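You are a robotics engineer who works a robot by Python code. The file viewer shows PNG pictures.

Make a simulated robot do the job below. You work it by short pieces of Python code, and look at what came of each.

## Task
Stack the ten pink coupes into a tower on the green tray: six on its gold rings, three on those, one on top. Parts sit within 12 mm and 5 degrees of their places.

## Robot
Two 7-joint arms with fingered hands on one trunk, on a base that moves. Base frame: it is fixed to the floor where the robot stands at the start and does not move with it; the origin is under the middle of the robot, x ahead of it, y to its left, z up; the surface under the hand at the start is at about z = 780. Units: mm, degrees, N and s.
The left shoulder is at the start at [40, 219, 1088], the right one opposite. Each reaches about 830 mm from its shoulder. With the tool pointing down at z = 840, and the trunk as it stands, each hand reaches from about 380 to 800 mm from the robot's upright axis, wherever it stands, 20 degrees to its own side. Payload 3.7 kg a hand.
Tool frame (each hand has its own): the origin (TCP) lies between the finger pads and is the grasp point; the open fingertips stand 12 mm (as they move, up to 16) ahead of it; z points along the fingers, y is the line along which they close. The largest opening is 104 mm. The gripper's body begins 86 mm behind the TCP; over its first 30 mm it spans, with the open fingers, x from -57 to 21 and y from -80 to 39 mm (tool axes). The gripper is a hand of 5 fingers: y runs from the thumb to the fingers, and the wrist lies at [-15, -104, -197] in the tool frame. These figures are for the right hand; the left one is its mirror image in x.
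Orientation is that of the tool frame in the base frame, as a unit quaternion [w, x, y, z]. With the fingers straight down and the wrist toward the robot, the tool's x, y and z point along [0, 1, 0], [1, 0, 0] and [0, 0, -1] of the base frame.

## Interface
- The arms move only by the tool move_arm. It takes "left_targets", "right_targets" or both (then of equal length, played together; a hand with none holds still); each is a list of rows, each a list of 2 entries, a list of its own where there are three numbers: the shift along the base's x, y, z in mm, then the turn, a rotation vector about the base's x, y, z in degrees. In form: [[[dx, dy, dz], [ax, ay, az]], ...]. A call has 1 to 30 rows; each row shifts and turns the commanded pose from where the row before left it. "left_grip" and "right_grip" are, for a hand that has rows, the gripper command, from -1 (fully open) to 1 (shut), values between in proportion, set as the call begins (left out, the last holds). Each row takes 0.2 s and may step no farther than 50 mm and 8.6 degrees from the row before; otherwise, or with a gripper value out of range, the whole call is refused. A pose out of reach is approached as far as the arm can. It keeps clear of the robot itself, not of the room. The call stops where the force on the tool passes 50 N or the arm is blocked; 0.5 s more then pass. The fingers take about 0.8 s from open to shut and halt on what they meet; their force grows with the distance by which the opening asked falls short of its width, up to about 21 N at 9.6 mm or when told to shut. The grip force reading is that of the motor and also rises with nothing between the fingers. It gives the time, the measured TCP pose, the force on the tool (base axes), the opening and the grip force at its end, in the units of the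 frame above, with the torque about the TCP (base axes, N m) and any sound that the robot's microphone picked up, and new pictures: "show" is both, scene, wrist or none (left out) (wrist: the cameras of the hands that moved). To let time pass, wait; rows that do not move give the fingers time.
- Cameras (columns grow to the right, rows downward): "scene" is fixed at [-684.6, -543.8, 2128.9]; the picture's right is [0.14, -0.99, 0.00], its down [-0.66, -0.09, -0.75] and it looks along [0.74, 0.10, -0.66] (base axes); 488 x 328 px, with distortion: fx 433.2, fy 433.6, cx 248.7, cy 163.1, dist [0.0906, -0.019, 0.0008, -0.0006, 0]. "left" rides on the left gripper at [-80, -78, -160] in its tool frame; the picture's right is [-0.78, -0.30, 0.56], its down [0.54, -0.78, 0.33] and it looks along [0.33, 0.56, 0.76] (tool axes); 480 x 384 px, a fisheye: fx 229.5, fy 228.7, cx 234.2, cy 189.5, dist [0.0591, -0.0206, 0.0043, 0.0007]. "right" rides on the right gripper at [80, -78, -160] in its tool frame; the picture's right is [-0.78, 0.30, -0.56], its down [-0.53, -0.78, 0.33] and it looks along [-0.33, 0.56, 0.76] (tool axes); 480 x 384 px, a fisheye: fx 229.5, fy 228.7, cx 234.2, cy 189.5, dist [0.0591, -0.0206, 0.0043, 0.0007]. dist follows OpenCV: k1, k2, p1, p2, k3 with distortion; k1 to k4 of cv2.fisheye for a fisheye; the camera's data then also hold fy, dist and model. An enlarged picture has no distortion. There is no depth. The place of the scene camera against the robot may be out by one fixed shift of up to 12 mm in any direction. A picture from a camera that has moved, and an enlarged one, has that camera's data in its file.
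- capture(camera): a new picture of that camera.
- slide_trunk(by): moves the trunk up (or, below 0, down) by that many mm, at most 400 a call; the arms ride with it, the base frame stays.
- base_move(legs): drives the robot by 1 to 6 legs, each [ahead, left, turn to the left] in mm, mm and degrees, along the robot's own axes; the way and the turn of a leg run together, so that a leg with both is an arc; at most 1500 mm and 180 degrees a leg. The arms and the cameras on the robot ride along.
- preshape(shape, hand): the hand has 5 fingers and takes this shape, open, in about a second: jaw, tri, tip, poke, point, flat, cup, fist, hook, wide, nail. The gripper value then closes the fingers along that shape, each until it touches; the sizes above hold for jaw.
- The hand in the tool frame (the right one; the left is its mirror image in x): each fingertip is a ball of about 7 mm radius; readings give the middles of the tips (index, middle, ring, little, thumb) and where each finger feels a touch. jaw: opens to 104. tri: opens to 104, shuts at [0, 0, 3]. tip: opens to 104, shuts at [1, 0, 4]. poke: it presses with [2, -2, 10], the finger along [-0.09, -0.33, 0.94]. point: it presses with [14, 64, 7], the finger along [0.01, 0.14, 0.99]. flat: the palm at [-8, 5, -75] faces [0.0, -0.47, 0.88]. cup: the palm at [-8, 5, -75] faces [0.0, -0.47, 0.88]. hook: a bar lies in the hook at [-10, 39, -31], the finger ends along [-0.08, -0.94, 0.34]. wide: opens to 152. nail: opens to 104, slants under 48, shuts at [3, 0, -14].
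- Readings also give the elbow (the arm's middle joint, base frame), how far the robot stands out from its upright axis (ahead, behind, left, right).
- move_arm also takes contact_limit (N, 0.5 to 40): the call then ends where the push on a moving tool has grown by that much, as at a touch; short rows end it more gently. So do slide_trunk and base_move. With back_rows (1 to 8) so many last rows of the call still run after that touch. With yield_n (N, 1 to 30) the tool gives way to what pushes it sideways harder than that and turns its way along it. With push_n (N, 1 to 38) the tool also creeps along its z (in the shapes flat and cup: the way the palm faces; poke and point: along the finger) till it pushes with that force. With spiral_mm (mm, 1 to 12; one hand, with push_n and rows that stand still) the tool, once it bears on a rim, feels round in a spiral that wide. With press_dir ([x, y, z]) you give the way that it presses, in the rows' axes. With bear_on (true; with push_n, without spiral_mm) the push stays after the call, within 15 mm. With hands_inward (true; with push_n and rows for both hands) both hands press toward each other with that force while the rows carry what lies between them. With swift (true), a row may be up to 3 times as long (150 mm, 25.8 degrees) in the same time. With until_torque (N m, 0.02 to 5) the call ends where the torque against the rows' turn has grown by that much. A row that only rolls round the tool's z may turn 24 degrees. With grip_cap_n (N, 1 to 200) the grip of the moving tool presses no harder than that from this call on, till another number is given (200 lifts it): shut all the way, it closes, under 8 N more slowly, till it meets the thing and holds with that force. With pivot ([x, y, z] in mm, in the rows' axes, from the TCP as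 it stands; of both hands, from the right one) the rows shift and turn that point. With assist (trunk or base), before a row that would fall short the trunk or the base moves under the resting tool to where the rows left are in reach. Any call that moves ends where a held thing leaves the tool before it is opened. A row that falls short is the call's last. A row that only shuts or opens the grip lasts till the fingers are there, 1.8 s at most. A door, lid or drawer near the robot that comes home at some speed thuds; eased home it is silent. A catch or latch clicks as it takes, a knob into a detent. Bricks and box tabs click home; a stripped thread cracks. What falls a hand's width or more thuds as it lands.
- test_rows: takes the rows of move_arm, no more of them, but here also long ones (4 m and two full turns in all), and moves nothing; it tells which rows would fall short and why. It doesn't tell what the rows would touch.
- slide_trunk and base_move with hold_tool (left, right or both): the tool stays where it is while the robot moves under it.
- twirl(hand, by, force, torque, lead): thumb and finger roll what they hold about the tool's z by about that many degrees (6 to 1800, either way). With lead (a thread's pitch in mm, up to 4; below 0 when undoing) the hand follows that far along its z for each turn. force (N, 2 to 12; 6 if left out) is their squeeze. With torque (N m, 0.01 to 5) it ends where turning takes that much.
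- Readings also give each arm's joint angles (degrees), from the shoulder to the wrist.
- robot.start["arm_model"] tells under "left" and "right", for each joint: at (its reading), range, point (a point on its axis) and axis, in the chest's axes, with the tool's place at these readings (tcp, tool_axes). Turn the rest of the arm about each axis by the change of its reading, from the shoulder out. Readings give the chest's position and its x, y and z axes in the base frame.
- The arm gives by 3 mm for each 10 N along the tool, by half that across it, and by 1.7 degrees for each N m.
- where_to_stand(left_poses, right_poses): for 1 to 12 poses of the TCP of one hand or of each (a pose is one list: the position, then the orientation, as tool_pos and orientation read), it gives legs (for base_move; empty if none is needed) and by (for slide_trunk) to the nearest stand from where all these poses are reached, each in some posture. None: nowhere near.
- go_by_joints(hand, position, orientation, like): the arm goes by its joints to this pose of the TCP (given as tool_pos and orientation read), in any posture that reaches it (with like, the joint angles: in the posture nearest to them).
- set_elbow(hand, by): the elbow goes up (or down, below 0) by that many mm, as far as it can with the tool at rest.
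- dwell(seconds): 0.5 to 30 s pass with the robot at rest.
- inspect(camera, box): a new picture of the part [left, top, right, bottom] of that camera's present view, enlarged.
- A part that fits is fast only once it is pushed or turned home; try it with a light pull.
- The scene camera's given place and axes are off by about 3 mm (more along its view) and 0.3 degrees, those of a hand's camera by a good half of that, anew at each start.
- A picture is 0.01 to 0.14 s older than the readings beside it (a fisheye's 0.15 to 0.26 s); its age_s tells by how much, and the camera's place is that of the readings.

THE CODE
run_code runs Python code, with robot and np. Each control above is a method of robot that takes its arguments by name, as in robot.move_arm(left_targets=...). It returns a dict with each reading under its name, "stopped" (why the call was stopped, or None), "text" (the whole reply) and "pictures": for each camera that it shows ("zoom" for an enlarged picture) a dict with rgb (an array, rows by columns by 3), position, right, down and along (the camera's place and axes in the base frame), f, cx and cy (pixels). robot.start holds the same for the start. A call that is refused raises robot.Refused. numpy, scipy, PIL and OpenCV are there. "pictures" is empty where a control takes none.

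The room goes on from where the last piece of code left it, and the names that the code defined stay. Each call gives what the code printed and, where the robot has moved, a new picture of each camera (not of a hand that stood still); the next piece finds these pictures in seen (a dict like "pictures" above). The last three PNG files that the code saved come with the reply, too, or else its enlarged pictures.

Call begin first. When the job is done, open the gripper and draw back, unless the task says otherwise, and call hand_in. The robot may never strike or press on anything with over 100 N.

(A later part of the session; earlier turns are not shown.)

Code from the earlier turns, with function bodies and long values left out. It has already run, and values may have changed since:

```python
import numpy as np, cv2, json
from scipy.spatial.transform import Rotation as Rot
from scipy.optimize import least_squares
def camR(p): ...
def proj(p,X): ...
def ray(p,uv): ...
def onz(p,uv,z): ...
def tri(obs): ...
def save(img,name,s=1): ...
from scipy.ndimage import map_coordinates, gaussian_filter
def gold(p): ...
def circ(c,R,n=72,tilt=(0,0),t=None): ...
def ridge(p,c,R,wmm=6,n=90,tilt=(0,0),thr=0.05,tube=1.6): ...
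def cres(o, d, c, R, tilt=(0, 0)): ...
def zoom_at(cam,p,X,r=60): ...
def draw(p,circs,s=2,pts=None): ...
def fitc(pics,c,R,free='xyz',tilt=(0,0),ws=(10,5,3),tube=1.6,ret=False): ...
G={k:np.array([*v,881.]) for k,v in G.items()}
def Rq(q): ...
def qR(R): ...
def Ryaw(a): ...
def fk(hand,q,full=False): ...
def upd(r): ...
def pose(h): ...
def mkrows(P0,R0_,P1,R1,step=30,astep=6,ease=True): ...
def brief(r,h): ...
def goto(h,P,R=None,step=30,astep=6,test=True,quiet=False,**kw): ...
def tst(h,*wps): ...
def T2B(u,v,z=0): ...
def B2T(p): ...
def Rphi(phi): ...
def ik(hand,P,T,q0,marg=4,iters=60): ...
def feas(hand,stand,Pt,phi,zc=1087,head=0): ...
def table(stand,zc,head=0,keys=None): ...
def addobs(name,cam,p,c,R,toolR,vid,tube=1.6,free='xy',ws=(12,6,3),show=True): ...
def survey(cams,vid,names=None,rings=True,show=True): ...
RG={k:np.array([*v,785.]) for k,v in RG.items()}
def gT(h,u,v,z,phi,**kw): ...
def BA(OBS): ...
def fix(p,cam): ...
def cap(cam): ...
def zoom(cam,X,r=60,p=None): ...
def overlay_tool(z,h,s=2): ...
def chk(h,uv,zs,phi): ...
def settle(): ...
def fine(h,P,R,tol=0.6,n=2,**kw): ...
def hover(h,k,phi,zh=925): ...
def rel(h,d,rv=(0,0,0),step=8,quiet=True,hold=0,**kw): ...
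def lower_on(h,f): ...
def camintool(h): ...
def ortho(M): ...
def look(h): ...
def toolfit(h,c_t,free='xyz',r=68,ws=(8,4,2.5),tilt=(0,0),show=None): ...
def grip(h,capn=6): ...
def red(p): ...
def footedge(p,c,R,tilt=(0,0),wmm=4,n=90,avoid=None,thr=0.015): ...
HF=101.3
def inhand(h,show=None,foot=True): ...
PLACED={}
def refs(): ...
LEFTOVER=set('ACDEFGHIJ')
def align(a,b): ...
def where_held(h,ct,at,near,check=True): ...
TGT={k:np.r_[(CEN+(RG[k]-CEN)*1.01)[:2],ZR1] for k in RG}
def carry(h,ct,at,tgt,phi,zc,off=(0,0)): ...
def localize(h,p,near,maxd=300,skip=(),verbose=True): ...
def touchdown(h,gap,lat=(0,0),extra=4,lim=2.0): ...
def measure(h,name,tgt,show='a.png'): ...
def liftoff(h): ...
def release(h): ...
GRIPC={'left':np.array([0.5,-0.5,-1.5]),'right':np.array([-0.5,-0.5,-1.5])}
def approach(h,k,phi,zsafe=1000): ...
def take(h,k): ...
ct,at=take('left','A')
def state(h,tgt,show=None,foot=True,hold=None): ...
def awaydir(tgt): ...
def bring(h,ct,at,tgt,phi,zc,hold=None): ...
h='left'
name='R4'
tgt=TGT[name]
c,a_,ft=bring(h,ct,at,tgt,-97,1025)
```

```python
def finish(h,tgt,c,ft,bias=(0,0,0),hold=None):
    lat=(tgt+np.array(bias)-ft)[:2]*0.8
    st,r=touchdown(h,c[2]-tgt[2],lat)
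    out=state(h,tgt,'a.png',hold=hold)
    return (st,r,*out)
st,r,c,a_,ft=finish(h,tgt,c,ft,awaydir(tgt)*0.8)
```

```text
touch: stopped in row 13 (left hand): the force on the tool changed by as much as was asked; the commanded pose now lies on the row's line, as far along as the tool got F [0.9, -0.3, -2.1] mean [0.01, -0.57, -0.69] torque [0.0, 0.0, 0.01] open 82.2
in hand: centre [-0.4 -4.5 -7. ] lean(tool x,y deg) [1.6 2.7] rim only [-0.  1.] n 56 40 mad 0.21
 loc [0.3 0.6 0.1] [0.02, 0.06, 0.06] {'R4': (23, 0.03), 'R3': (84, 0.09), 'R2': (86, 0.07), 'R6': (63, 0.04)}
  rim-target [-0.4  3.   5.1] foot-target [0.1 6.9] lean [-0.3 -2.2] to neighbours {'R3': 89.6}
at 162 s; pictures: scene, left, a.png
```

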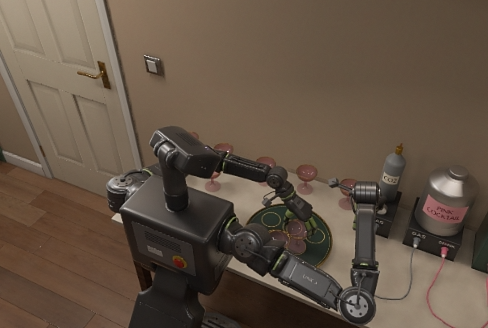

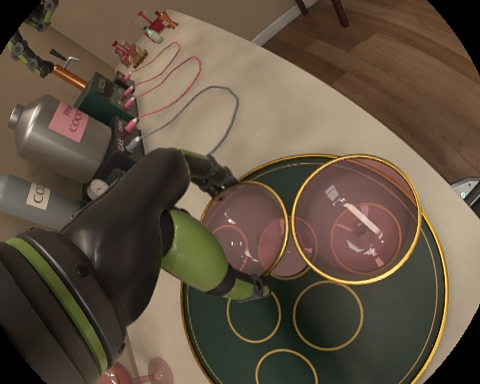

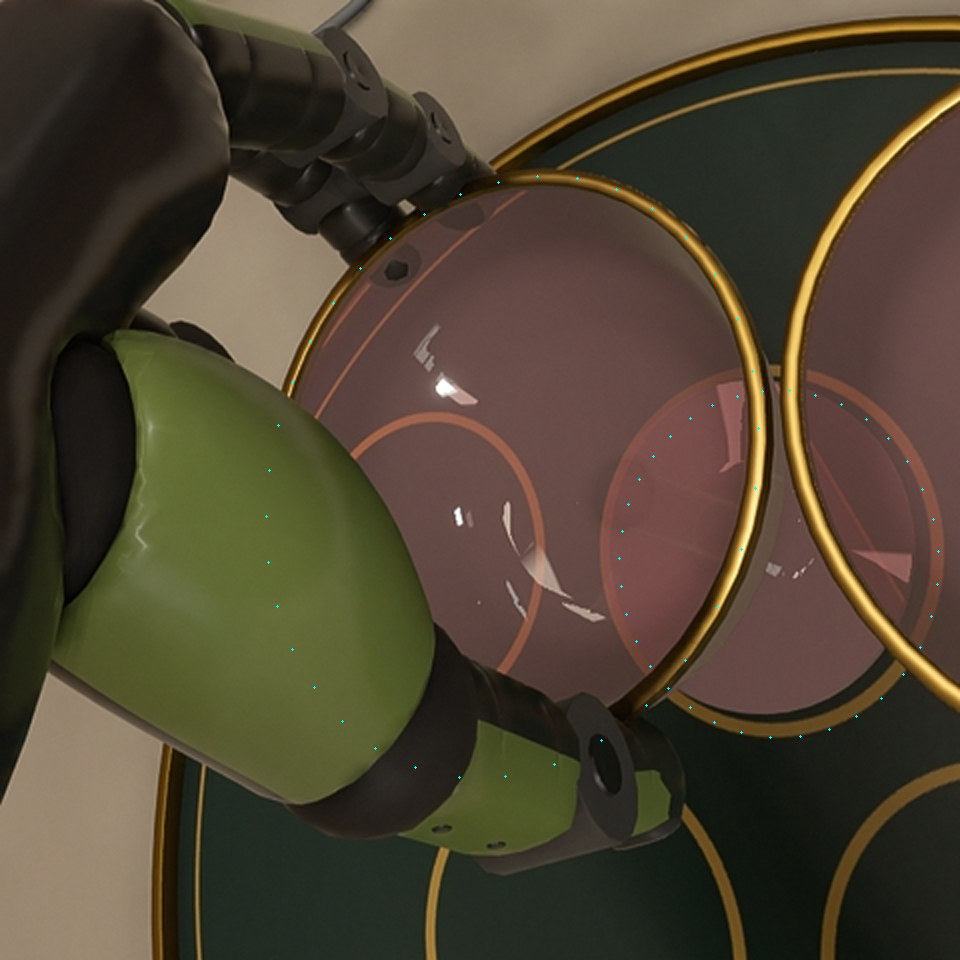

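```python
_footedge0=footedge
def footedge(p,c,R,tilt=(0,0),wmm=4,n=90,avoid=None,thr=0.012):
    g=red(p); gg=gold(p); H,W=g.shape; P=circ(c,R,n,tilt); uv=proj(p,P); uo=proj(p,circ(c,R+1,n,tilt)); out=[]
    D=ray(p,uv); o=np.array(p['position'])
    for i in range(n):
        if avoid is not None:
            d=D[i]
            if any(np.linalg.norm((o+(avoid[2]+dz-o[2])/d[2]*d)[:2]-avoid[:2])<rr for dz,rr in ((0,49),(-15,48),(-30,40))): continue
        nr=uo[i]-uv[i]; sc=np.linalg.norm(nr); nr/=sc
        s=np.arange(-wmm*sc-3,wmm*sc+3,0.25); q=uv[i]+s[:,None]*nr
        if q.min()<1 or q[:,0].max()>W-2 or q[:,1].max()>H-2: continue
        pr=map_coordinates(g,[q[:,1],q[:,0]],order=1); pg=map_coordinates(gg,[q[:,1],q[:,0]],order=1)
        dd=pr[:-12]-pr[12:]
        gi=np.array([pg[max(0,j-14):j+7].max() for j in range(len(dd))])
        dd=np.where(gi<0.04,dd,-1); j=np.argmax(dd)
        if dd[j]<thr: continue
        out.append(uv[i]+nr*s[j+6])
    return np.array(out).reshape(-1,2)
c,a_,ft=state(h,tgt,'a.png')
c,a_,ft=state(h,tgt,hold=(np.array([1.1,-1.6,-1.9]),np.array([np.radians(0.1),np.radians(0.9),-1])))
```

```text
in hand: centre [ 1.  -1.6 -1.8] lean(tool x,y deg) [0.2 0.8] rim only [-0.   1.3] n 55 37 mad 0.10
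 loc [0.3 0.6 0.1] [0.02, 0.06, 0.06] {'R4': (23, 0.04), 'R3': (85, 0.08), 'R2': (86, 0.06), 'R6': (63, 0.04)}
  rim-target [-0.3 -0.4 -0. ] foot-target [ 1.1 -0.6] lean [-0.8  0.1] to neighbours {'R3': 92.1}
 loc [0.3 0.6 0.1] [0.01, 0.06, 0.06] {'R4': (23, 0.04), 'R3': (83, 0.08), 'R2': (86, 0.06), 'R6': (63, 0.04)}
 slip [0.  0.3 0.6] tilt change [-0.4 -0.2] {'n': [56], 'mad': 0.07}
  rim-target [-0.2 -0.4  0.1] foot-target [ 1.4 -0.5] lean [-0.9  0.1] to neighbours {'R3': 92.2}
at 162 s; pictures: a.png
```

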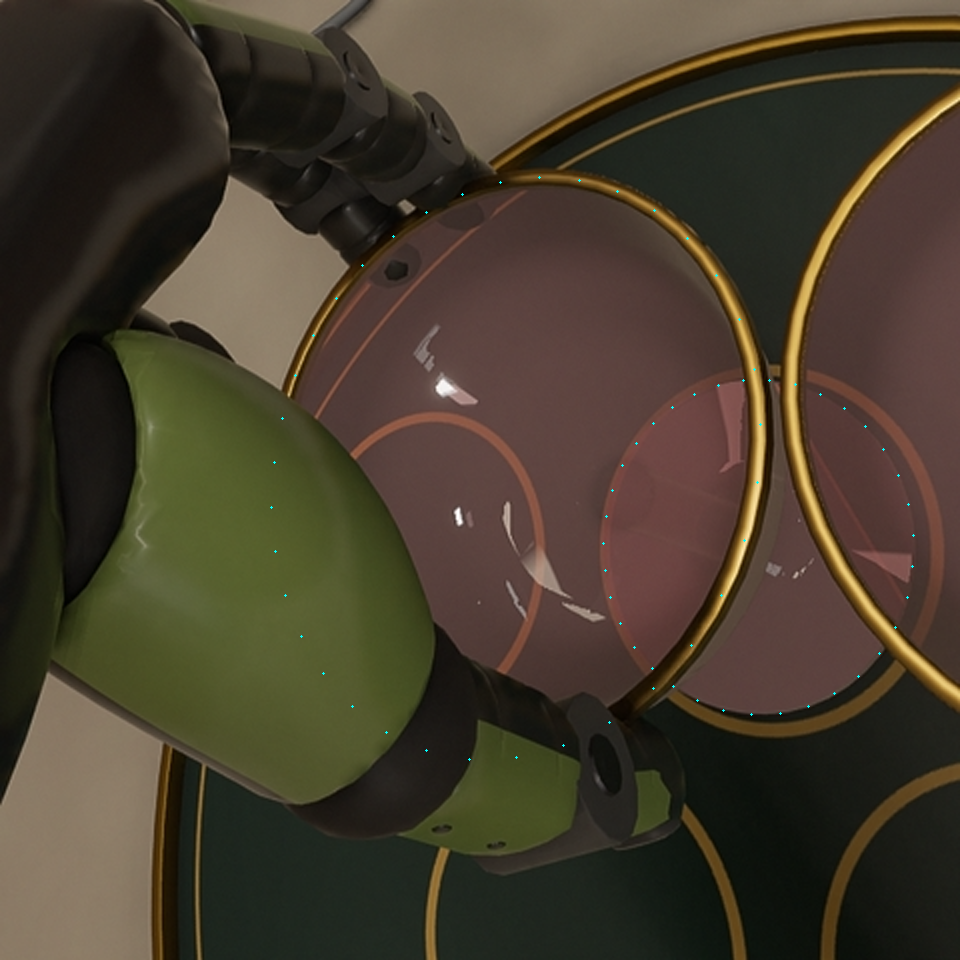

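```python
release(h)
c=measure(h,name,tgt); PLACED[name]=c; print(c-RG[name],np.linalg.norm(PLACED['R3']-c))
f=approach('left','D',-50)
ct,at=take('left','D')
```

```text
released: open 102.5 [ 59.5  59.  -59.8] touch None
 loc [-0.5  1.6 -0.4] [0.14, 0.12, -0.01] {'R3': (85, 0.07), 'R2': (90, 0.04), 'R6': (67, 0.04), 'R1': (77, 0.04)}
R4 stands at [ 368.4 -587.4  888.5] off target [ 1.1 -1.1 -0.5] tilt [-0.9  0.3] {'n': [79], 'mad': 0.07}
[  0.7  -1.5 103.7] 93.6188192813472
t=174.2 left pos [ 673.2  -32.5 1001.6] yaw -67.7 tilt 0.00 F [-0.4, 0.1, 0.0] open 102.5 gf 0.1 elbow [397.9, 225.0, 1157.9] 
t=175.7 left pos [670.2 -33.7 921.2] yaw -68.0 tilt 0.00 F [0.7, 0.9, -1.4] open 102.5 gf 0.1 elbow [396.4, 227.3, 1141.7] 
hover: rim in tool [ 2.   1.7 40.4] world-map [ 1.  -2.1  0.1] {'n': [69], 'mad': 0.04}
above:  [ 0.  -0.5 16.5] {'n': [61], 'mad': 0.04}
round:  [-0.3 -1.3 -1.5] {'n': [56], 'mad': 0.05}
{'left_ft_force': [-0.5, -0.5, 0.1], 'left_mean force': [-0.51, 0.24, 0.01], 'left_ft_torque': [-0.01, -0.01, 0.01], 'left_opening': 82.1, 'left_gripper_force': 6.5, 'left_fingertips': [[-9.8, 48.9, 4.2], [9.2, 47.0, 3.6], [25.6, -8.0, -62.0], [35.9, -8.3, -68.7], [0.4, -49.8, 3.4]], 'left_touch': [[-8.4, 43.2, -3.7], [7.4, 42.5, 3.1], None, None, [0.3, -43.9, -3.5]]}
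lifted: force [-0.35, 0.0, -1.87] open 82.8 [[-8.7, 43.4, -3.6], [6.9, 42.0, 3.2], None, None, [-0.2, -43.9, -3.8]]
in hand: centre [-0.6 -1.  -1.4] lean(tool x,y deg) [-1.6  0.4] rim only [-1.8  0.1] n 57 37 mad 0.07
at 184 s; pictures: scene, left, a.png
```

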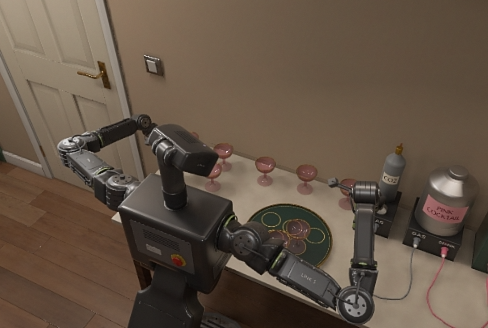

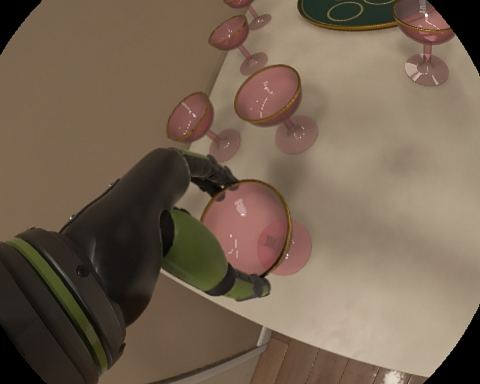

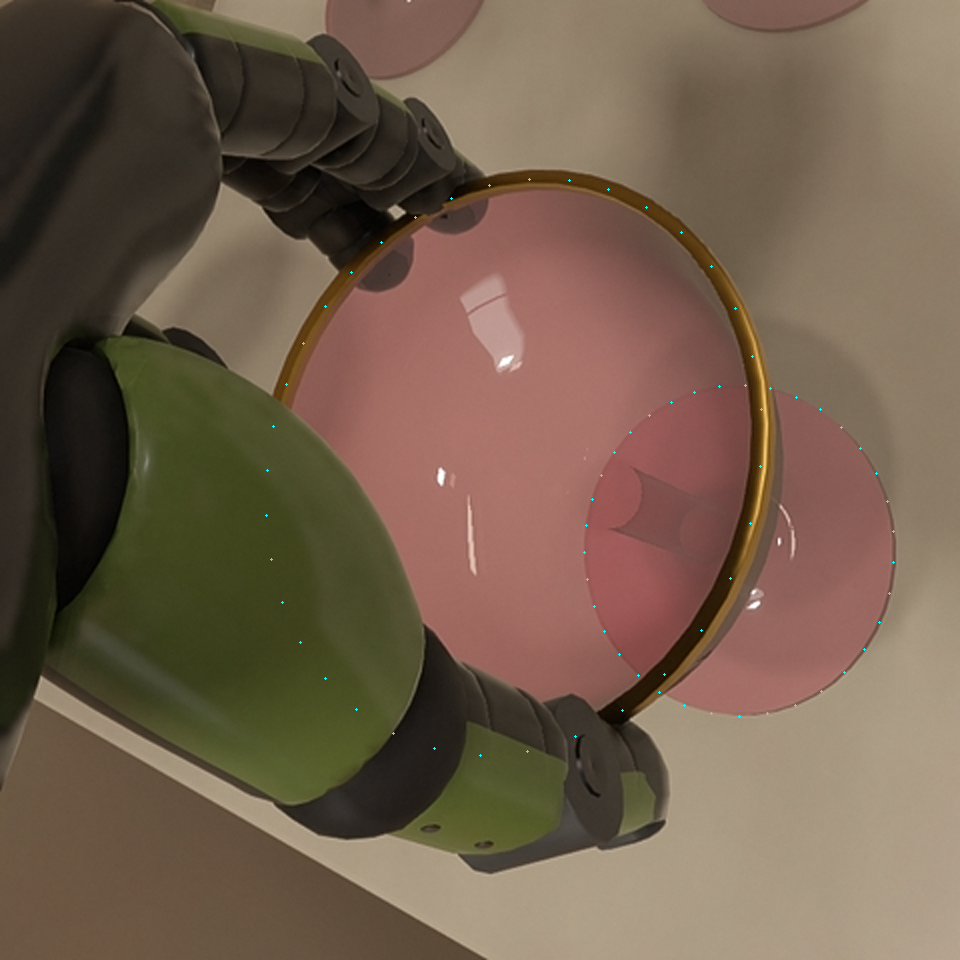

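```python
name='R2'; tgt=TGT[name]
c,a_,ft=bring(h,ct,at,tgt,-30,1025)
```

```text
t=191.6 left pos [ 401.9 -495.6 1024.5] yaw -48.0 tilt 1.54 F [-0.1, 0.6, -2.0] open 81.7 gf 5.4 elbow [500.1, -148.0, 1207.7] 
in hand: centre [-0.6 -1.3 -1.9] lean(tool x,y deg) [-0.1  0.2] rim only [-0.9 -0.8] n 57 36 mad 0.11
 loc [-0.1 -0.1 -0.3] [0.07, -0.04, 0.03] {'R2': (49, 0.03), 'R3': (74, 0.12), 'R1': (43, 0.03), 'R6': (41, 0.03), 'R4': (83, 0.15), 'R5': (66, 0.05)}
  rim-target [  4.5   2.  137.3] foot-target [ 3.3 -0.3] lean [0.7 1.3] to neighbours {'R3': 97.7, 'R4': 97.9}
in hand: centre [-0.8 -1.2 -1.6] lean(tool x,y deg) [-1.1  0.3] rim only [-1.8 -0.2] n 56 35 mad 0.07
 loc [-0.7  0.1 -0. ] [-0.1, 0.03, 0.02] {'R2': (26, 0.02), 'R3': (83, 0.05), 'R1': (42, 0.02), 'R6': (38, 0.04), 'R4': (88, 0.06), 'R5': (41, 0.04)}
  rim-target [ 1.9  3.6 42.4] foot-target [1.9 2.8] lean [0.  0.4] to neighbours {'R3': 95.6, 'R4': 98.6}
in hand: centre [-0.8 -1.2 -1.9] lean(tool x,y deg) [-0.  0.] rim only [-0.6  0. ] n 56 32 mad 0.08
 loc [-0.9  0.3 -0.3] [-0.04, -0.07, -0.02] {'R2': (26, 0.03), 'R3': (86, 0.07), 'R1': (32, 0.02), 'R6': (50, 0.05), 'R4': (83, 0.11), 'R5': (59, 0.02)}
  rim-target [3.4 2.4 7.4] foot-target [ 2.4 -0.1] lean [0.6 1.4] to neighbours {'R3': 96.8, 'R4': 98.0}
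at 199 s; pictures: scene, left, a.png
```

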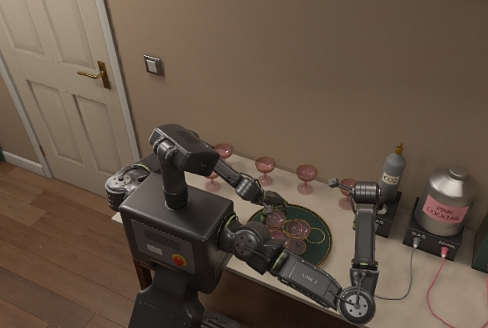

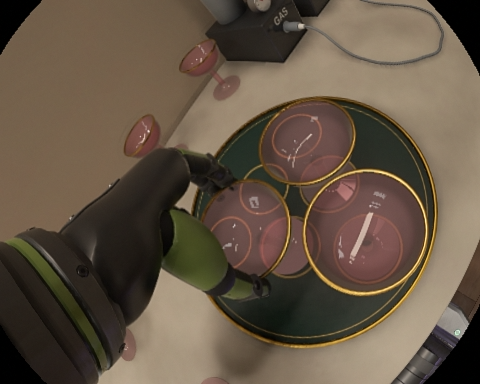

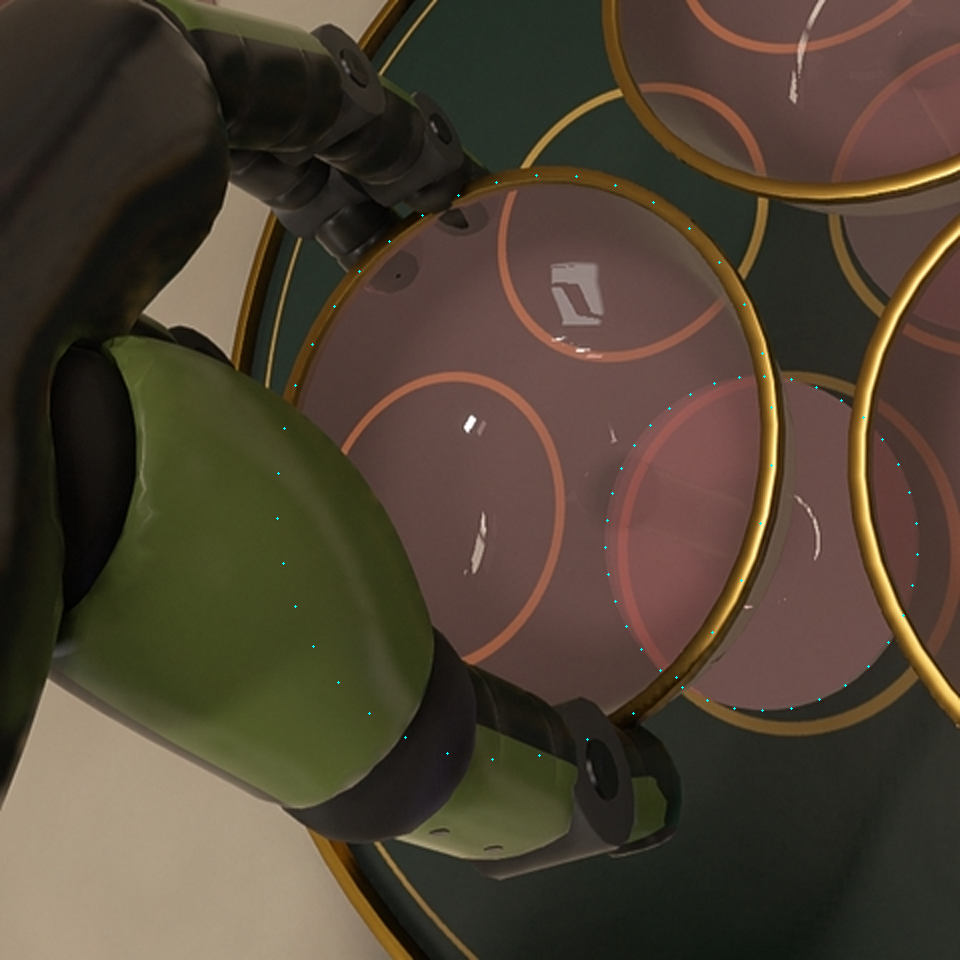

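```python
def setdown(h,name,tgt,c,ft,bias=0.3,hold=None,ztol=1.5):
    st,r,c,a_,ft=finish(h,tgt,c,ft,awaydir(tgt)*bias,hold=hold)
    fz=r[h+'_mean force'][2]
    ok=st is not None and abs(c[2]-tgt[2])<ztol and np.linalg.norm((ft-tgt)[:2])<3.5 and np.degrees(np.linalg.norm(a_[:2]))<2.5
    print('ok to release',ok)
    if ok:
        release(h); c=measure(h,name,tgt); PLACED[name]=c
        print({k:round(float(np.linalg.norm(c-v)),1) for k,v in PLACED.items() if 0<np.linalg.norm(c-v)<125})
    return ok,c,ft
ok,c,ft=setdown(h,name,tgt,c,ft)
```

```text
touch: stopped in row 14 (left hand): the force on the tool changed by as much as was asked; the commanded pose now lies on the row's line, as far along as the tool got F [0.2, -1.0, -0.2] mean [-0.1, -0.7, -0.14] torque [0.01, 0.02, 0.0] open 81.4
in hand: centre [-1.1 -1.1 -2.2] lean(tool x,y deg) [-0.6  0.1] rim only [-1.2 -0.1] n 56 32 mad 0.09
 loc [-0.8  0.2 -1.2] [-0.06, 0.0, 0.06] {'R2': (23, 0.04), 'R3': (83, 0.08), 'R1': (32, 0.02), 'R6': (47, 0.03), 'R4': (73, 0.07), 'R5': (61, 0.04)}
  rim-target [1.  2.  0.6] foot-target [0.6 0.3] lean [0.2 0.9] to neighbours {'R3': 94.4, 'R4': 96.8}
ok to release True
released: open 101.6 [ 58.8  59.3 -60.5] touch None
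 loc [ 0.7  0.5 -0.4] [0.06, -0.06, 0.03] {'R3': (86, 0.13), 'R1': (45, 0.1), 'R6': (52, 0.05), 'R4': (90, 0.1), 'R5': (42, 0.1)}
R2 stands at [ 398.1 -496.4  888.3] off target [ 1.7  0.6 -0.7] tilt [-0.  -0.5] {'n': [83], 'mad': 0.06}
{'R3': 94.7, 'R4': 95.7}
at 209 s; pictures: scene, left, a.png
```

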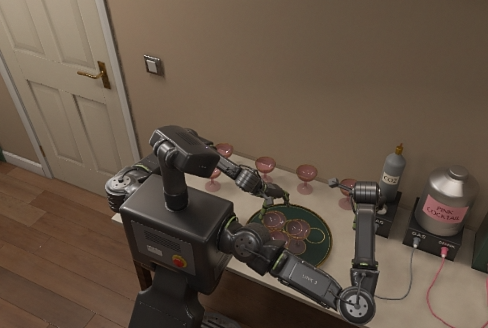

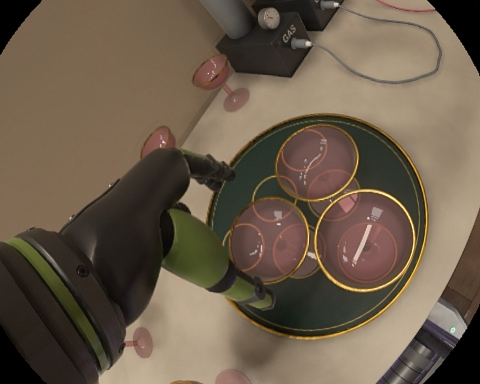

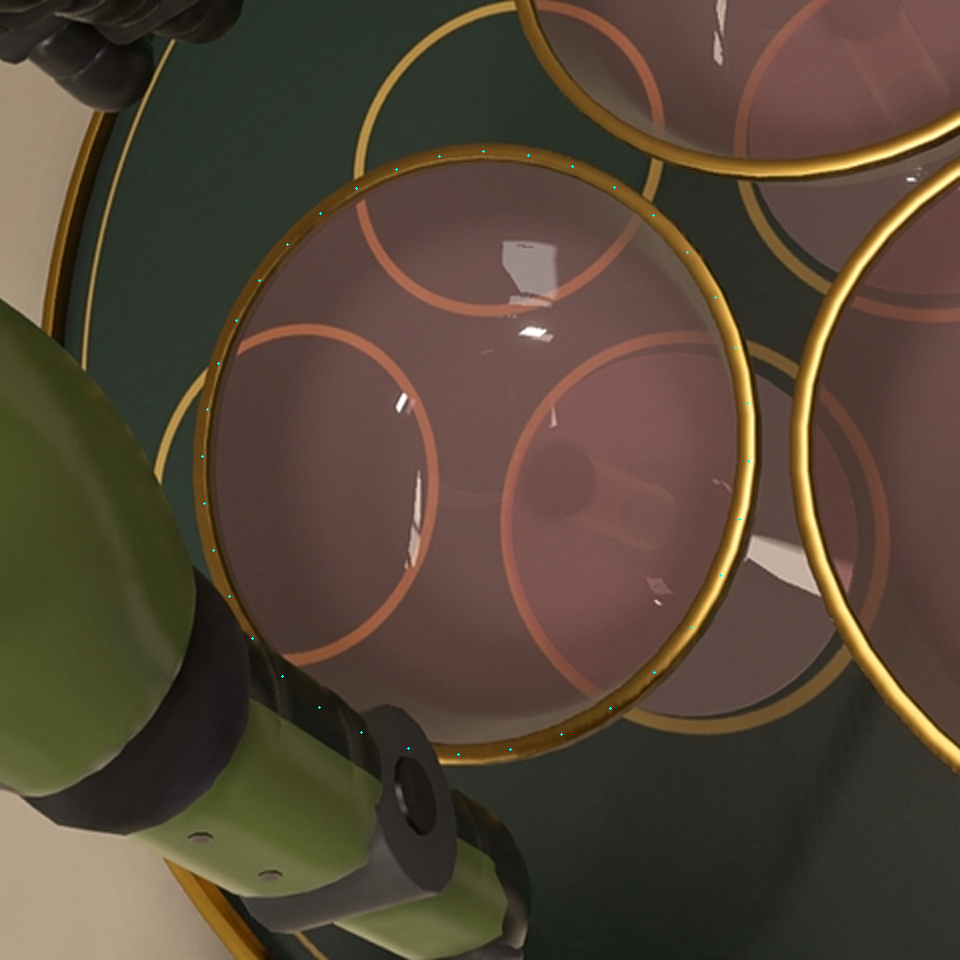

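```python
f=approach('left','E',-60)
ct,at=take('left','E')
name='R6'; tgt=TGT[name]
c,a_,ft=bring(h,ct,at,tgt,-88,1025)
```

```text
t=213.5 left pos [ 648.9 -202.3 1001.1] yaw -77.9 tilt 0.36 F [-0.4, 0.0, 0.8] open 101.6 gf 0.1 elbow [474.5, 140.2, 1149.0] 
t=215.1 left pos [ 650.3 -203.6  921.4] yaw -77.9 tilt 0.16 F [0.4, 0.1, 0.3] open 101.6 gf 0.1 elbow [470.4, 141.1, 1113.5] 
hover: rim in tool [ 0.2  0.9 38.8] world-map [ 0.1 -2.5  2.8] {'n': [70], 'mad': 0.03}
above:  [ 0.7 -0.8 17.6] {'n': [60], 'mad': 0.04}
round:  [ 0.3 -2.1 -2.1] {'n': [56], 'mad': 0.05}
round:  [ 0.7 -1.1 -1.8] {'n': [56], 'mad': 0.05}
{'left_ft_force': [0.0, -0.2, 0.1], 'left_mean force': [-0.06, -0.21, -0.27], 'left_ft_torque': [-0.02, 0.01, -0.02], 'left_opening': 86.0, 'left_gripper_force': 6.0, 'left_fingertips': [[-8.7, 46.6, 4.7], [9.0, 46.4, 3.9], [25.0, -6.9, -63.1], [35.8, -7.9, -67.6], [0.3, -51.7, 2.7]], 'left_touch': [[-7.7, 42.9, -5.9], [8.5, 40.9, 2.2], None, None, [-0.7, -45.6, -4.8]]}
lifted: force [0.19, -0.29, -1.5] open 86.0 [[-7.6, 42.9, -4.1], [8.0, 40.8, 2.6], None, None, [-0.5, -45.4, -5.1]]
in hand: centre [ 1.1 -1.4 -2.1] lean(tool x,y deg) [-0.4  0.4] rim only [-0.7  0.5] n 54 39 mad 0.07
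t=230.4 left pos [ 465.1 -570.9 1023.8] yaw -105.9 tilt 0.57 F [0.6, -0.4, -0.5] open 87.8 gf 5.9 elbow [485.3, -178.2, 1188.7] 
in hand: centre [ 1.4 -1.5 -2.2] lean(tool x,y deg) [ 1.8 -0.3] rim only [ 1.2 -0.2] n 55 37 mad 0.10
 loc [-0.1  1.5 -0.5] [0.01, 0.19, 0.02] {'R6': (49, 0.05), 'R5': (28, 0.03), 'R1': (81, 0.05), 'R4': (79, 0.14), 'R2': (72, 0.2), 'R3': (86, 0.1), 'I': (90, 0.1)}
  rim-target [  7.5  -1.4 136.3] foot-target [ 3.2 -1.8] lean [2.4 0.2] to neighbours {'R4': 100.2, 'R2': 99.5}
in hand: centre [ 1.6 -1.7 -2.5] lean(tool x,y deg) [0.6 0.2] rim only [0.  0.3] n 54 33 mad 0.08
 loc [ 0.1  1.5 -1. ] [-0.07, 0.21, 0.13] {'R6': (25, 0.08), 'R5': (23, 0.02), 'R1': (80, 0.05), 'R4': (80, 0.12), 'R2': (83, 0.12), 'R3': (86, 0.11), 'I': (50, 0.1)}
  rim-target [ 4.7 -1.4 44.1] foot-target [ 2.7 -1.2] lean [ 1.2 -0.1] to neighbours {'R4': 97.5, 'R2': 97.5}
in hand: centre [ 1.5 -1.7 -2.8] lean(tool x,y deg) [-0.4 -0.1] rim only [-0.8 -0.6] n 55 30 mad 0.05
 loc [ 0.2  2.5 -1. ] [-0.05, 0.17, 0.0] {'R5': (24, 0.04), 'R1': (73, 0.04), 'R4': (84, 0.09), 'R2': (79, 0.16), 'R3': (85, 0.1)}
  rim-target [2.3 0.3 6.9] foot-target [ 3.4 -0.9] lean [-0.7  0.6] to neighbours {'R4': 95.4, 'R2': 94.6}
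at 238 s; pictures: scene, left, a.png
```

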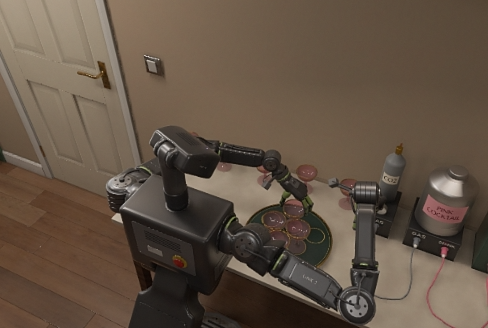

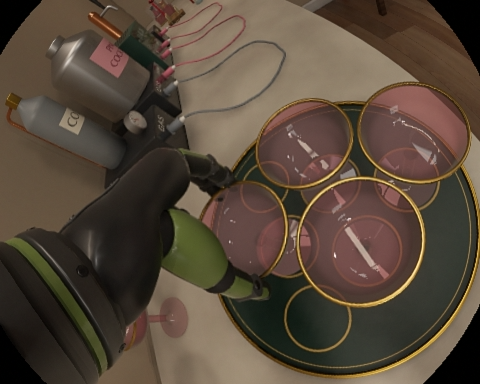

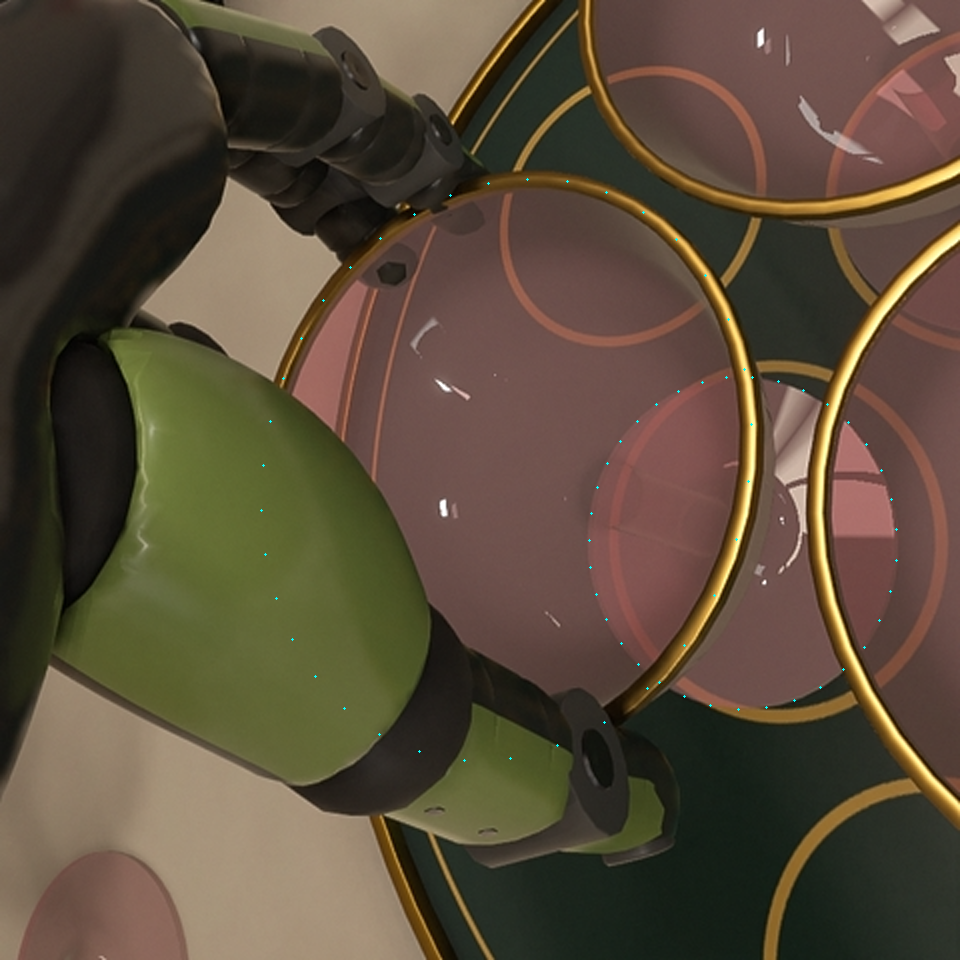

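```python
ok,c,ft=setdown(h,name,tgt,c,ft,bias=0.8)
if ok:
    goto(h,pose(h)[0]*[1,1,0]+[0,0,1000],step=25)
    gT(h,700,60,1000,-30); settle()
    P,R,p=look(h)
    z1=zoom(h,T2B(910,60,780),110,p); save(z1['rgb'],'b.png',2)
    im=draw(z1,[],2,pts=[T2B(u,v,777.5) for u in (900,910,920) for v in range(-60,200,20)]); save(im,'b.png')
```

```text
touch: stopped in row 15 (left hand): the force on the tool changed by as much as was asked; the commanded pose now lies on the row's line, as far along as the tool got F [-0.3, 0.1, -0.4] mean [-0.19, -0.3, 0.28] torque [0.12, -0.01, 0.01] open 87.7
in hand: centre [ 1.3 -1.8 -2.9] lean(tool x,y deg) [ 1.  -0.1] rim only [0.6 0. ] n 55 35 mad 0.06
 loc [-0.8  1.2 -2.8] [0.05, 0.12, 0.01] {'R1': (65, 0.03), 'R3': (64, 0.15)}
  rim-target [-0.4 -0.7 -0.4] foot-target [-1.3 -1.1] lean [0.5 0.2] to neighbours {'R4': 92.6, 'R2': 93.6}
ok to release True
released: open 96.5 [ 54.2  59.4 -59. ] touch None
Traceback (most recent call last):
  File "code42", line 2, in <module>
    ok,c,ft=setdown(h,name,tgt,c,ft,bias=0.8)
            ~~~~~~~^^^^^^^^^^^^^^^^^^^^^^^^^^
  File "code40", line 8, in setdown
    release(h); c=measure(h,name,tgt); PLACED[name]=c
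    ~~~~~~~^^^
  File "code33", line 10, in release
    assert tp[0,1]>55 and tp[1,1]>55 and tp[4,1]<-56 and r.get(h+'_touch') is None
           ^^^^^^^^^^^^^^^^^^^^^^^^^^^^^^^^^^^^^^^^^^^^^^^^^^^^^^^^^^^^^^^^^^^^^^^
AssertionError
at 249 s; pictures: scene, left, a.png
```

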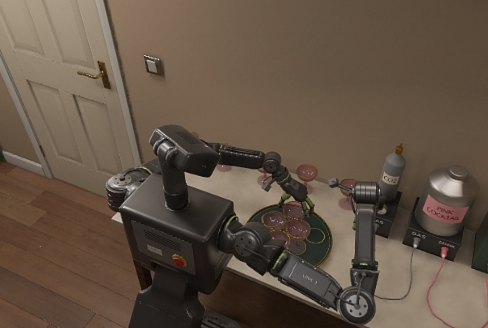

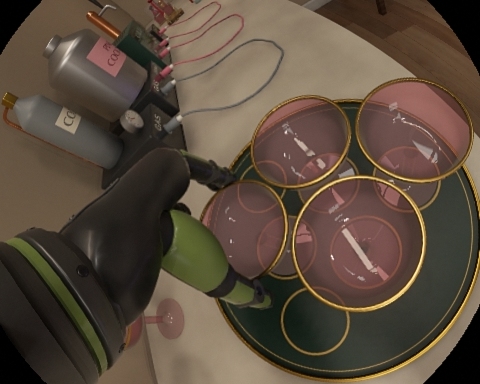

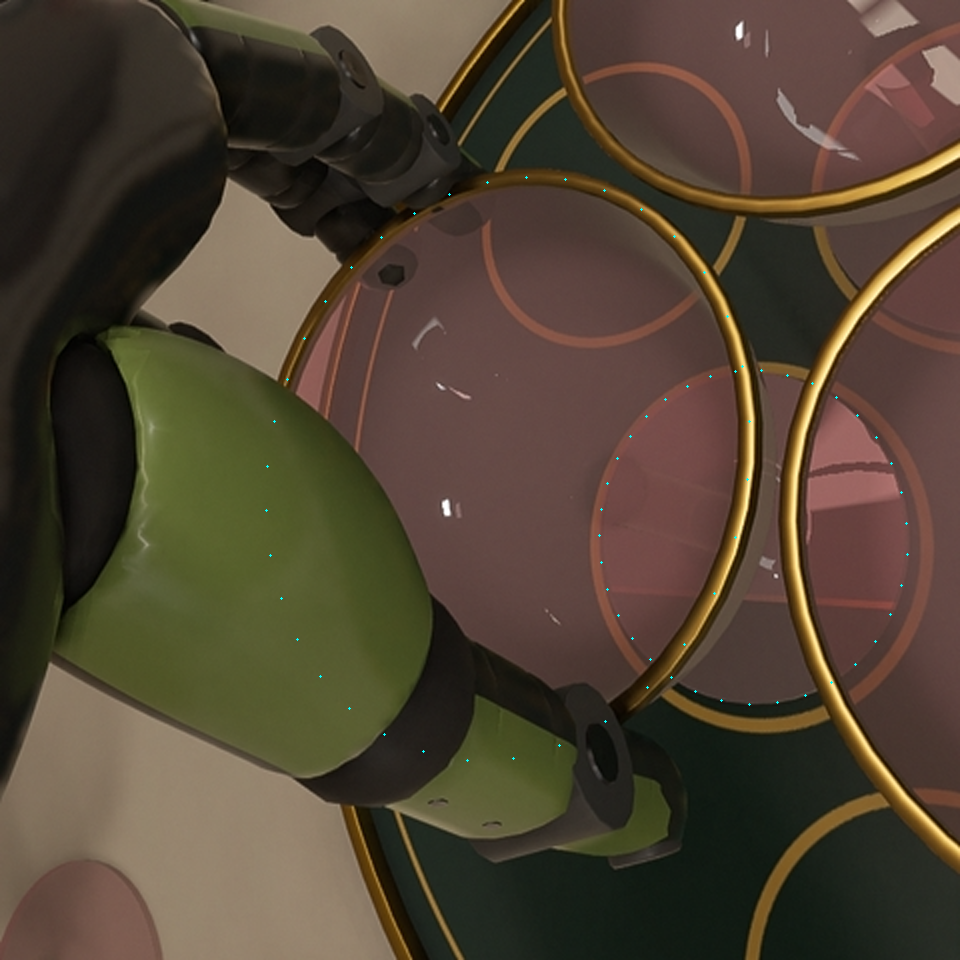

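```python
def release(h):
    upd(robot.move_arm(**{h+'_targets':[[[0,0,0],[0,0,0]]]*2,h+'_grip':-0.76}))
    r=upd(robot.move_arm(**{h+'_targets':[[[0,0,0],[0,0,0]]]*2,h+'_grip':-1}))
    tp=np.array(r[h+'_fingertips']); print('released: open',r[h+'_opening'],tp[[0,1,4],1],'touch',r.get(h+'_touch'))
    assert tp[0,1]>53 and tp[1,1]>53 and tp[4,1]<-56 and r.get(h+'_touch') is None
    liftoff(h)
def localize(h,p,near,maxd=300,skip=(),verbose=True):
    obs=[]; H,W=p['rgb'].shape[:2]
    for k,c,R,tube in sorted(refs(),key=lambda t:np.linalg.norm(t[1][:2]-near[:2])):
        if k in skip or np.linalg.norm(c[:2]-near[:2])>maxd: continue
        v=c-p['position']; v/=np.linalg.norm(v); uv=proj(p,c)[0]
        if v@p['along']<0.5 or not(5<uv[0]<W-5 and 5<uv[1]<H-5): continue
        z=zoom(h,c,R+14,p)
        if z is None: continue
        o=fitc([z],c,R,'xy',ws=(6,3),tube=tube,ret=True)
        if o is None or o[1]['n'][0]<22: continue
        o=fitc([z],o[0][:3],R,'xyz' if o[1]['n'][0]>45 else 'xy',ws=(2.5,2),tube=tube,ret=True)
        if o is None or o[1]['n'][0]<22 or o[1]['mad']>0.3 or np.linalg.norm(o[0][:3]-c)>9: continue
        d=o[1]['obs'][0][2]; e=cres(z['position'],d,o[0][:3],R); d=d[np.abs(e)<0.7]
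        if len(d)>=20: obs.append((k,c,R,d))
    o0=np.array(p['position'])
    def fun(v,det=False):
        Rm=cv2.Rodrigues(np.radians(v[3:]))[0]
        es=[cres(o0+v[:3],d@Rm.T,c,R) for k,c,R,d in obs]
        if det: return {o[0]:(len(e),round(float(np.median(np.abs(e))),2)) for o,e in zip(obs,es)}
        return np.concatenate([e/(1.0 if o[0] in RG and o[0] not in PLACED else 2.5) for o,e in zip(obs,es)]+[v/np.array([2,2,2,.25,.25,.25])])
    v=least_squares(fun,np.zeros(6),loss='soft_l1',f_scale=1).x
    if verbose: print(' loc',v[:3],np.round(v[3:],2).tolist(),fun(v,True))
    Rc=Rot.from_rotvec(np.radians(v[3:]))
    return (lambda X: Rc.apply(np.array(X)-o0)+o0+v[:3]),Rc,len(obs)
liftoff(h)
c=measure(h,name,tgt); PLACED[name]=c
print({k:round(float(np.linalg.norm(c-v)),1) for k,v in PLACED.items() if 0<np.linalg.norm(c-v)<125})
goto(h,pose(h)[0]*[1,1,0]+[0,0,1000],step=25)
gT(h,720,40,1000,-45); settle()
P,R,p=look(h)
z1=zoom(h,T2B(910,-120,780),130,p)
im=draw(z1,[],2,pts=[T2B(u,v,777.5) for u in (900,910,920) for v in range(-300,200,20)]); save(im,'b.png')
```

```text
loc [ 0.3  0.4 -1. ] [0.01, 0.17, -0.02] {'R5': (27, 0.04), 'R1': (75, 0.05), 'R4': (72, 0.09), 'R2': (74, 0.15), 'R3': (80, 0.06), 'I': (53, 0.14)}
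R6 stands at [ 458.9 -568.5  888.4] off target [-0.4 -1.6 -0.6] tilt [-1.  -1.9] {'n': [86], 'mad': 0.09}
{'R4': 92.4, 'R2': 94.3}
t=261.8 left pos [ 457.9 -569.5 1002.5] yaw -105.7 tilt 0.51 F [-0.4, -0.3, -1.1] open 96.0 gf 0.1 elbow [488.9, -175.6, 1168.6] 
t=266.4 left pos [ 697.5 -184.1  998.5] yaw -63.7 tilt 0.16 F [-0.4, -0.3, -0.7] open 96.0 gf 0.0 elbow [474.3, 142.8, 1166.5]
at 268 s; pictures: scene, left, a.png, b.png
```

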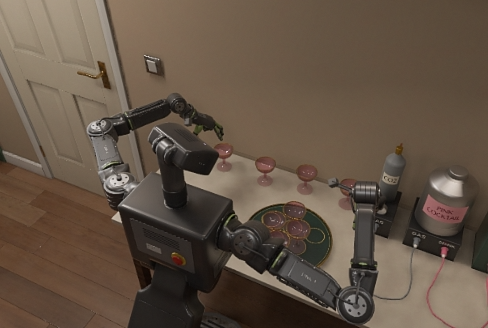

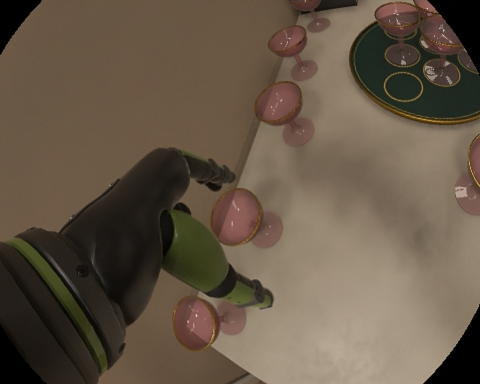

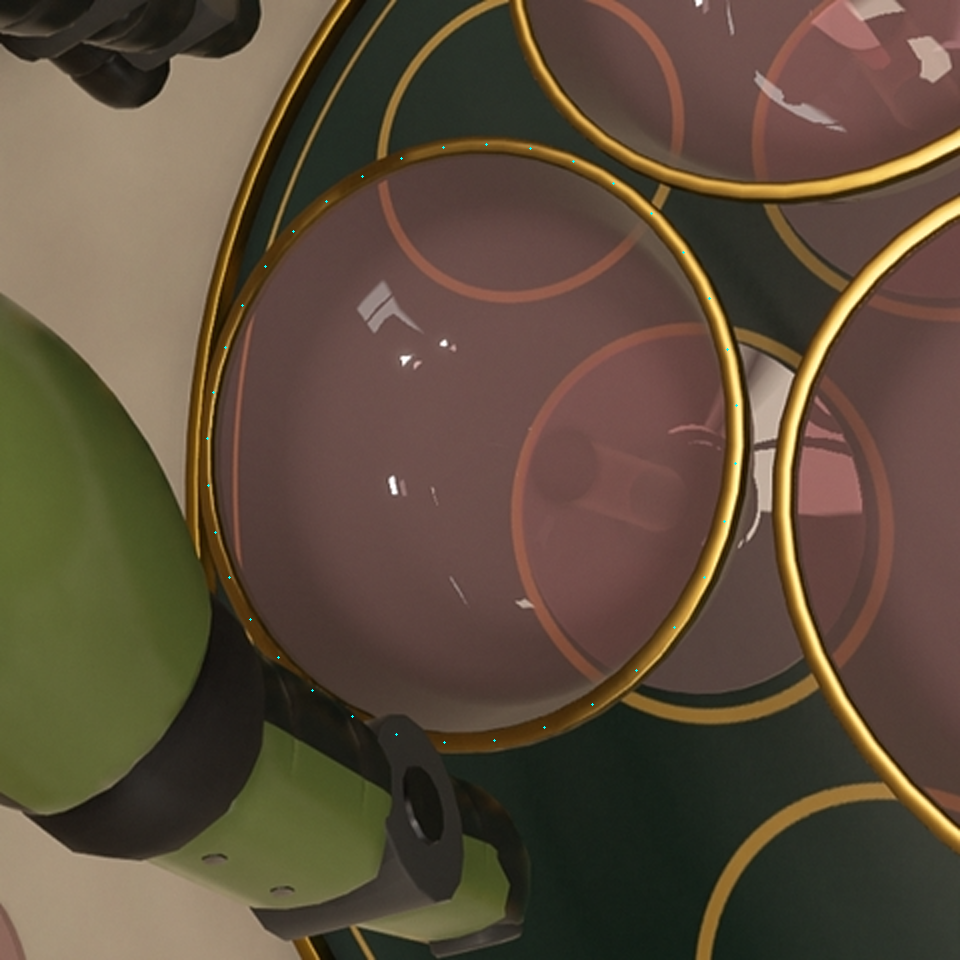

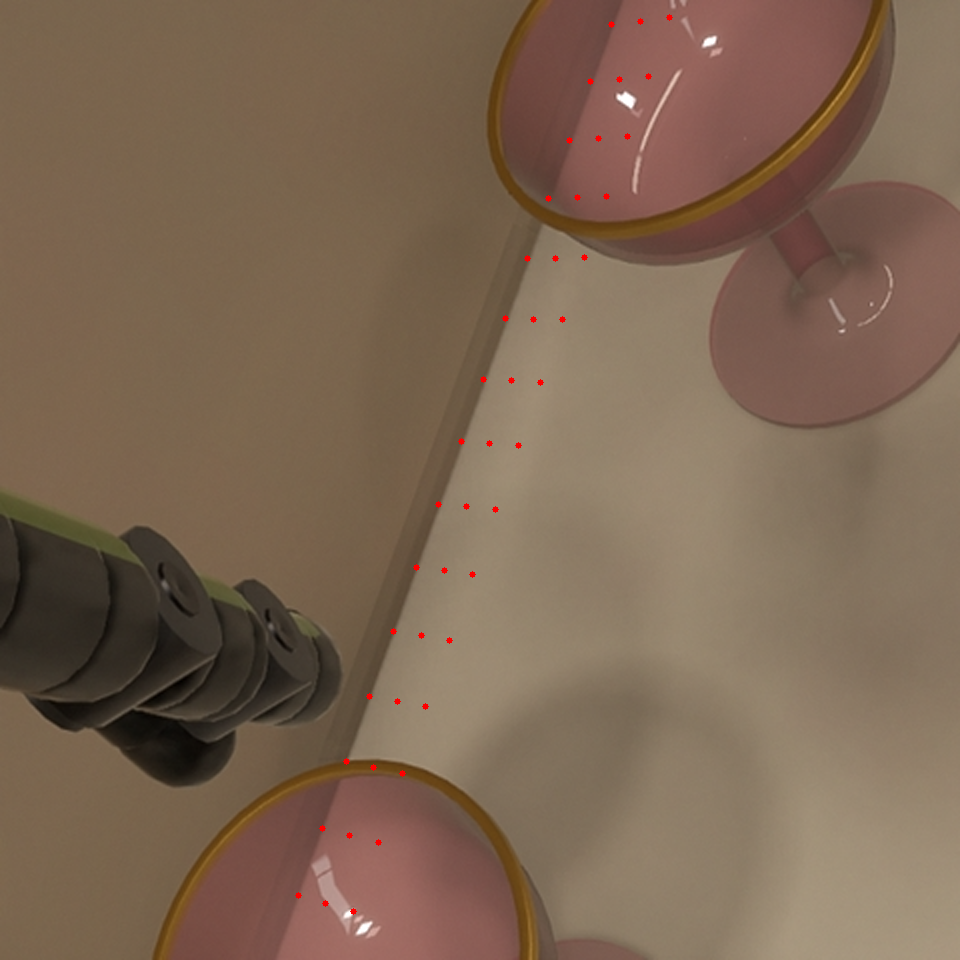

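```python
f=approach('left','G',-30)
ct,at=take('left','G')
name='R1'; tgt=TGT[name]
c,a_,ft=bring(h,ct,at,tgt,-28,1025)
```

```text
t=272.4 left pos [ 786.3 -230.2  999.1] yaw -48.1 tilt 0.00 F [-0.2, 0.9, 1.4] open 96.0 gf 0.1 elbow [513.4, 55.1, 1165.8] 
t=274.3 left pos [ 787.5 -227.8  921.9] yaw -48.1 tilt 0.11 F [0.3, -0.1, 0.6] open 96.0 gf 0.1 elbow [508.5, 60.5, 1134.1] 
hover: rim in tool [-1.6  1.4 40.1] world-map [ 0.9 -1.2  1.9] {'n': [90], 'mad': 0.06}
above:  [-0.  -0.4 17.7] {'n': [63], 'mad': 0.05}
round:  [-0.1  0.2 -1.5] {'n': [60], 'mad': 0.07}
{'left_ft_force': [-0.6, -0.4, 0.7], 'left_mean force': [-0.23, 0.19, 0.47], 'left_ft_torque': [0.04, -0.02, 0.01], 'left_opening': 87.7, 'left_gripper_force': 5.6, 'left_fingertips': [[-7.7, 53.6, 3.7], [8.9, 47.3, 4.1], [25.1, -6.6, -61.4], [36.0, -7.3, -66.5], [-0.8, -48.8, 3.6]], 'left_touch': [[-8.2, 45.2, -4.1], [7.6, 41.9, 2.4], None, None, [-2.1, -43.5, -4.3]]}
lifted: force [-0.13, -0.28, -1.07] open 88.3 [[-7.1, 44.2, -2.0], [8.1, 41.5, 2.7], None, None, [-1.9, -43.8, -4.7]]
in hand: centre [-0.8 -0.  -1.4] lean(tool x,y deg) [-1.7  0.6] rim only [-1.8  0.9] n 56 37 mad 0.06
t=293.6 left pos [ 492.4 -472.7 1024.8] yaw -46.0 tilt 1.47 F [-0.7, -0.5, -2.6] open 87.9 gf 6.3 elbow [513.3, -98.9, 1206.4] 
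in hand: centre [-1.3  0.  -1.5] lean(tool x,y deg) [-2.7  0.8] rim only [-3.3  1.1] n 57 34 mad 0.07
 loc [-0.1  0.9 -0. ] [-0.03, 0.02, 0.04] {'R1': (56, 0.12), 'R2': (85, 0.08), 'R6': (86, 0.07), 'R4': (87, 0.1), 'R5': (35, 0.02), 'R3': (79, 0.2), 'I': (59, 0.17)}
  rim-target [  4.1   2.8 136.7] foot-target [5.3 4.5] lean [-0.7 -1. ] to neighbours {'R2': 96.9, 'R6': 99.5}
in hand: centre [-1.3  0.1 -0.9] lean(tool x,y deg) [-5.4  1.2] rim only [-5.8  1.8] n 56 32 mad 0.07
 loc [-0.7  0.4 -1.4] [-0.05, 0.15, 0.01] {'R1': (24, 0.05), 'R2': (83, 0.05), 'R6': (78, 0.05), 'R4': (82, 0.1), 'R5': (30, 0.04), 'R3': (60, 0.09), 'I': (78, 0.11)}
  rim-target [ 2.1  3.4 41.3] foot-target [6.3 8.9] lean [-2.4 -3.2] to neighbours {'R2': 95.1, 'R6': 99.4}
in hand: centre [-1.6 -0.6 -0.7] lean(tool x,y deg) [-7.6  1.7] rim only [-8.   2.2] n 56 18 mad 0.08
 loc [ 0.3  1.5 -0.4] [-0.06, 0.13, 0.04] {'R2': (86, 0.08), 'R6': (85, 0.07), 'R4': (83, 0.11), 'R5': (30, 0.05), 'I': (90, 0.14)}
  rim-target [3.3 3.5 7.7] foot-target [5.  6.9] lean [-1.  -1.9] to neighbours {'R2': 96.2, 'R6': 100.0}
at 301 s; pictures: scene, left, a.png
```

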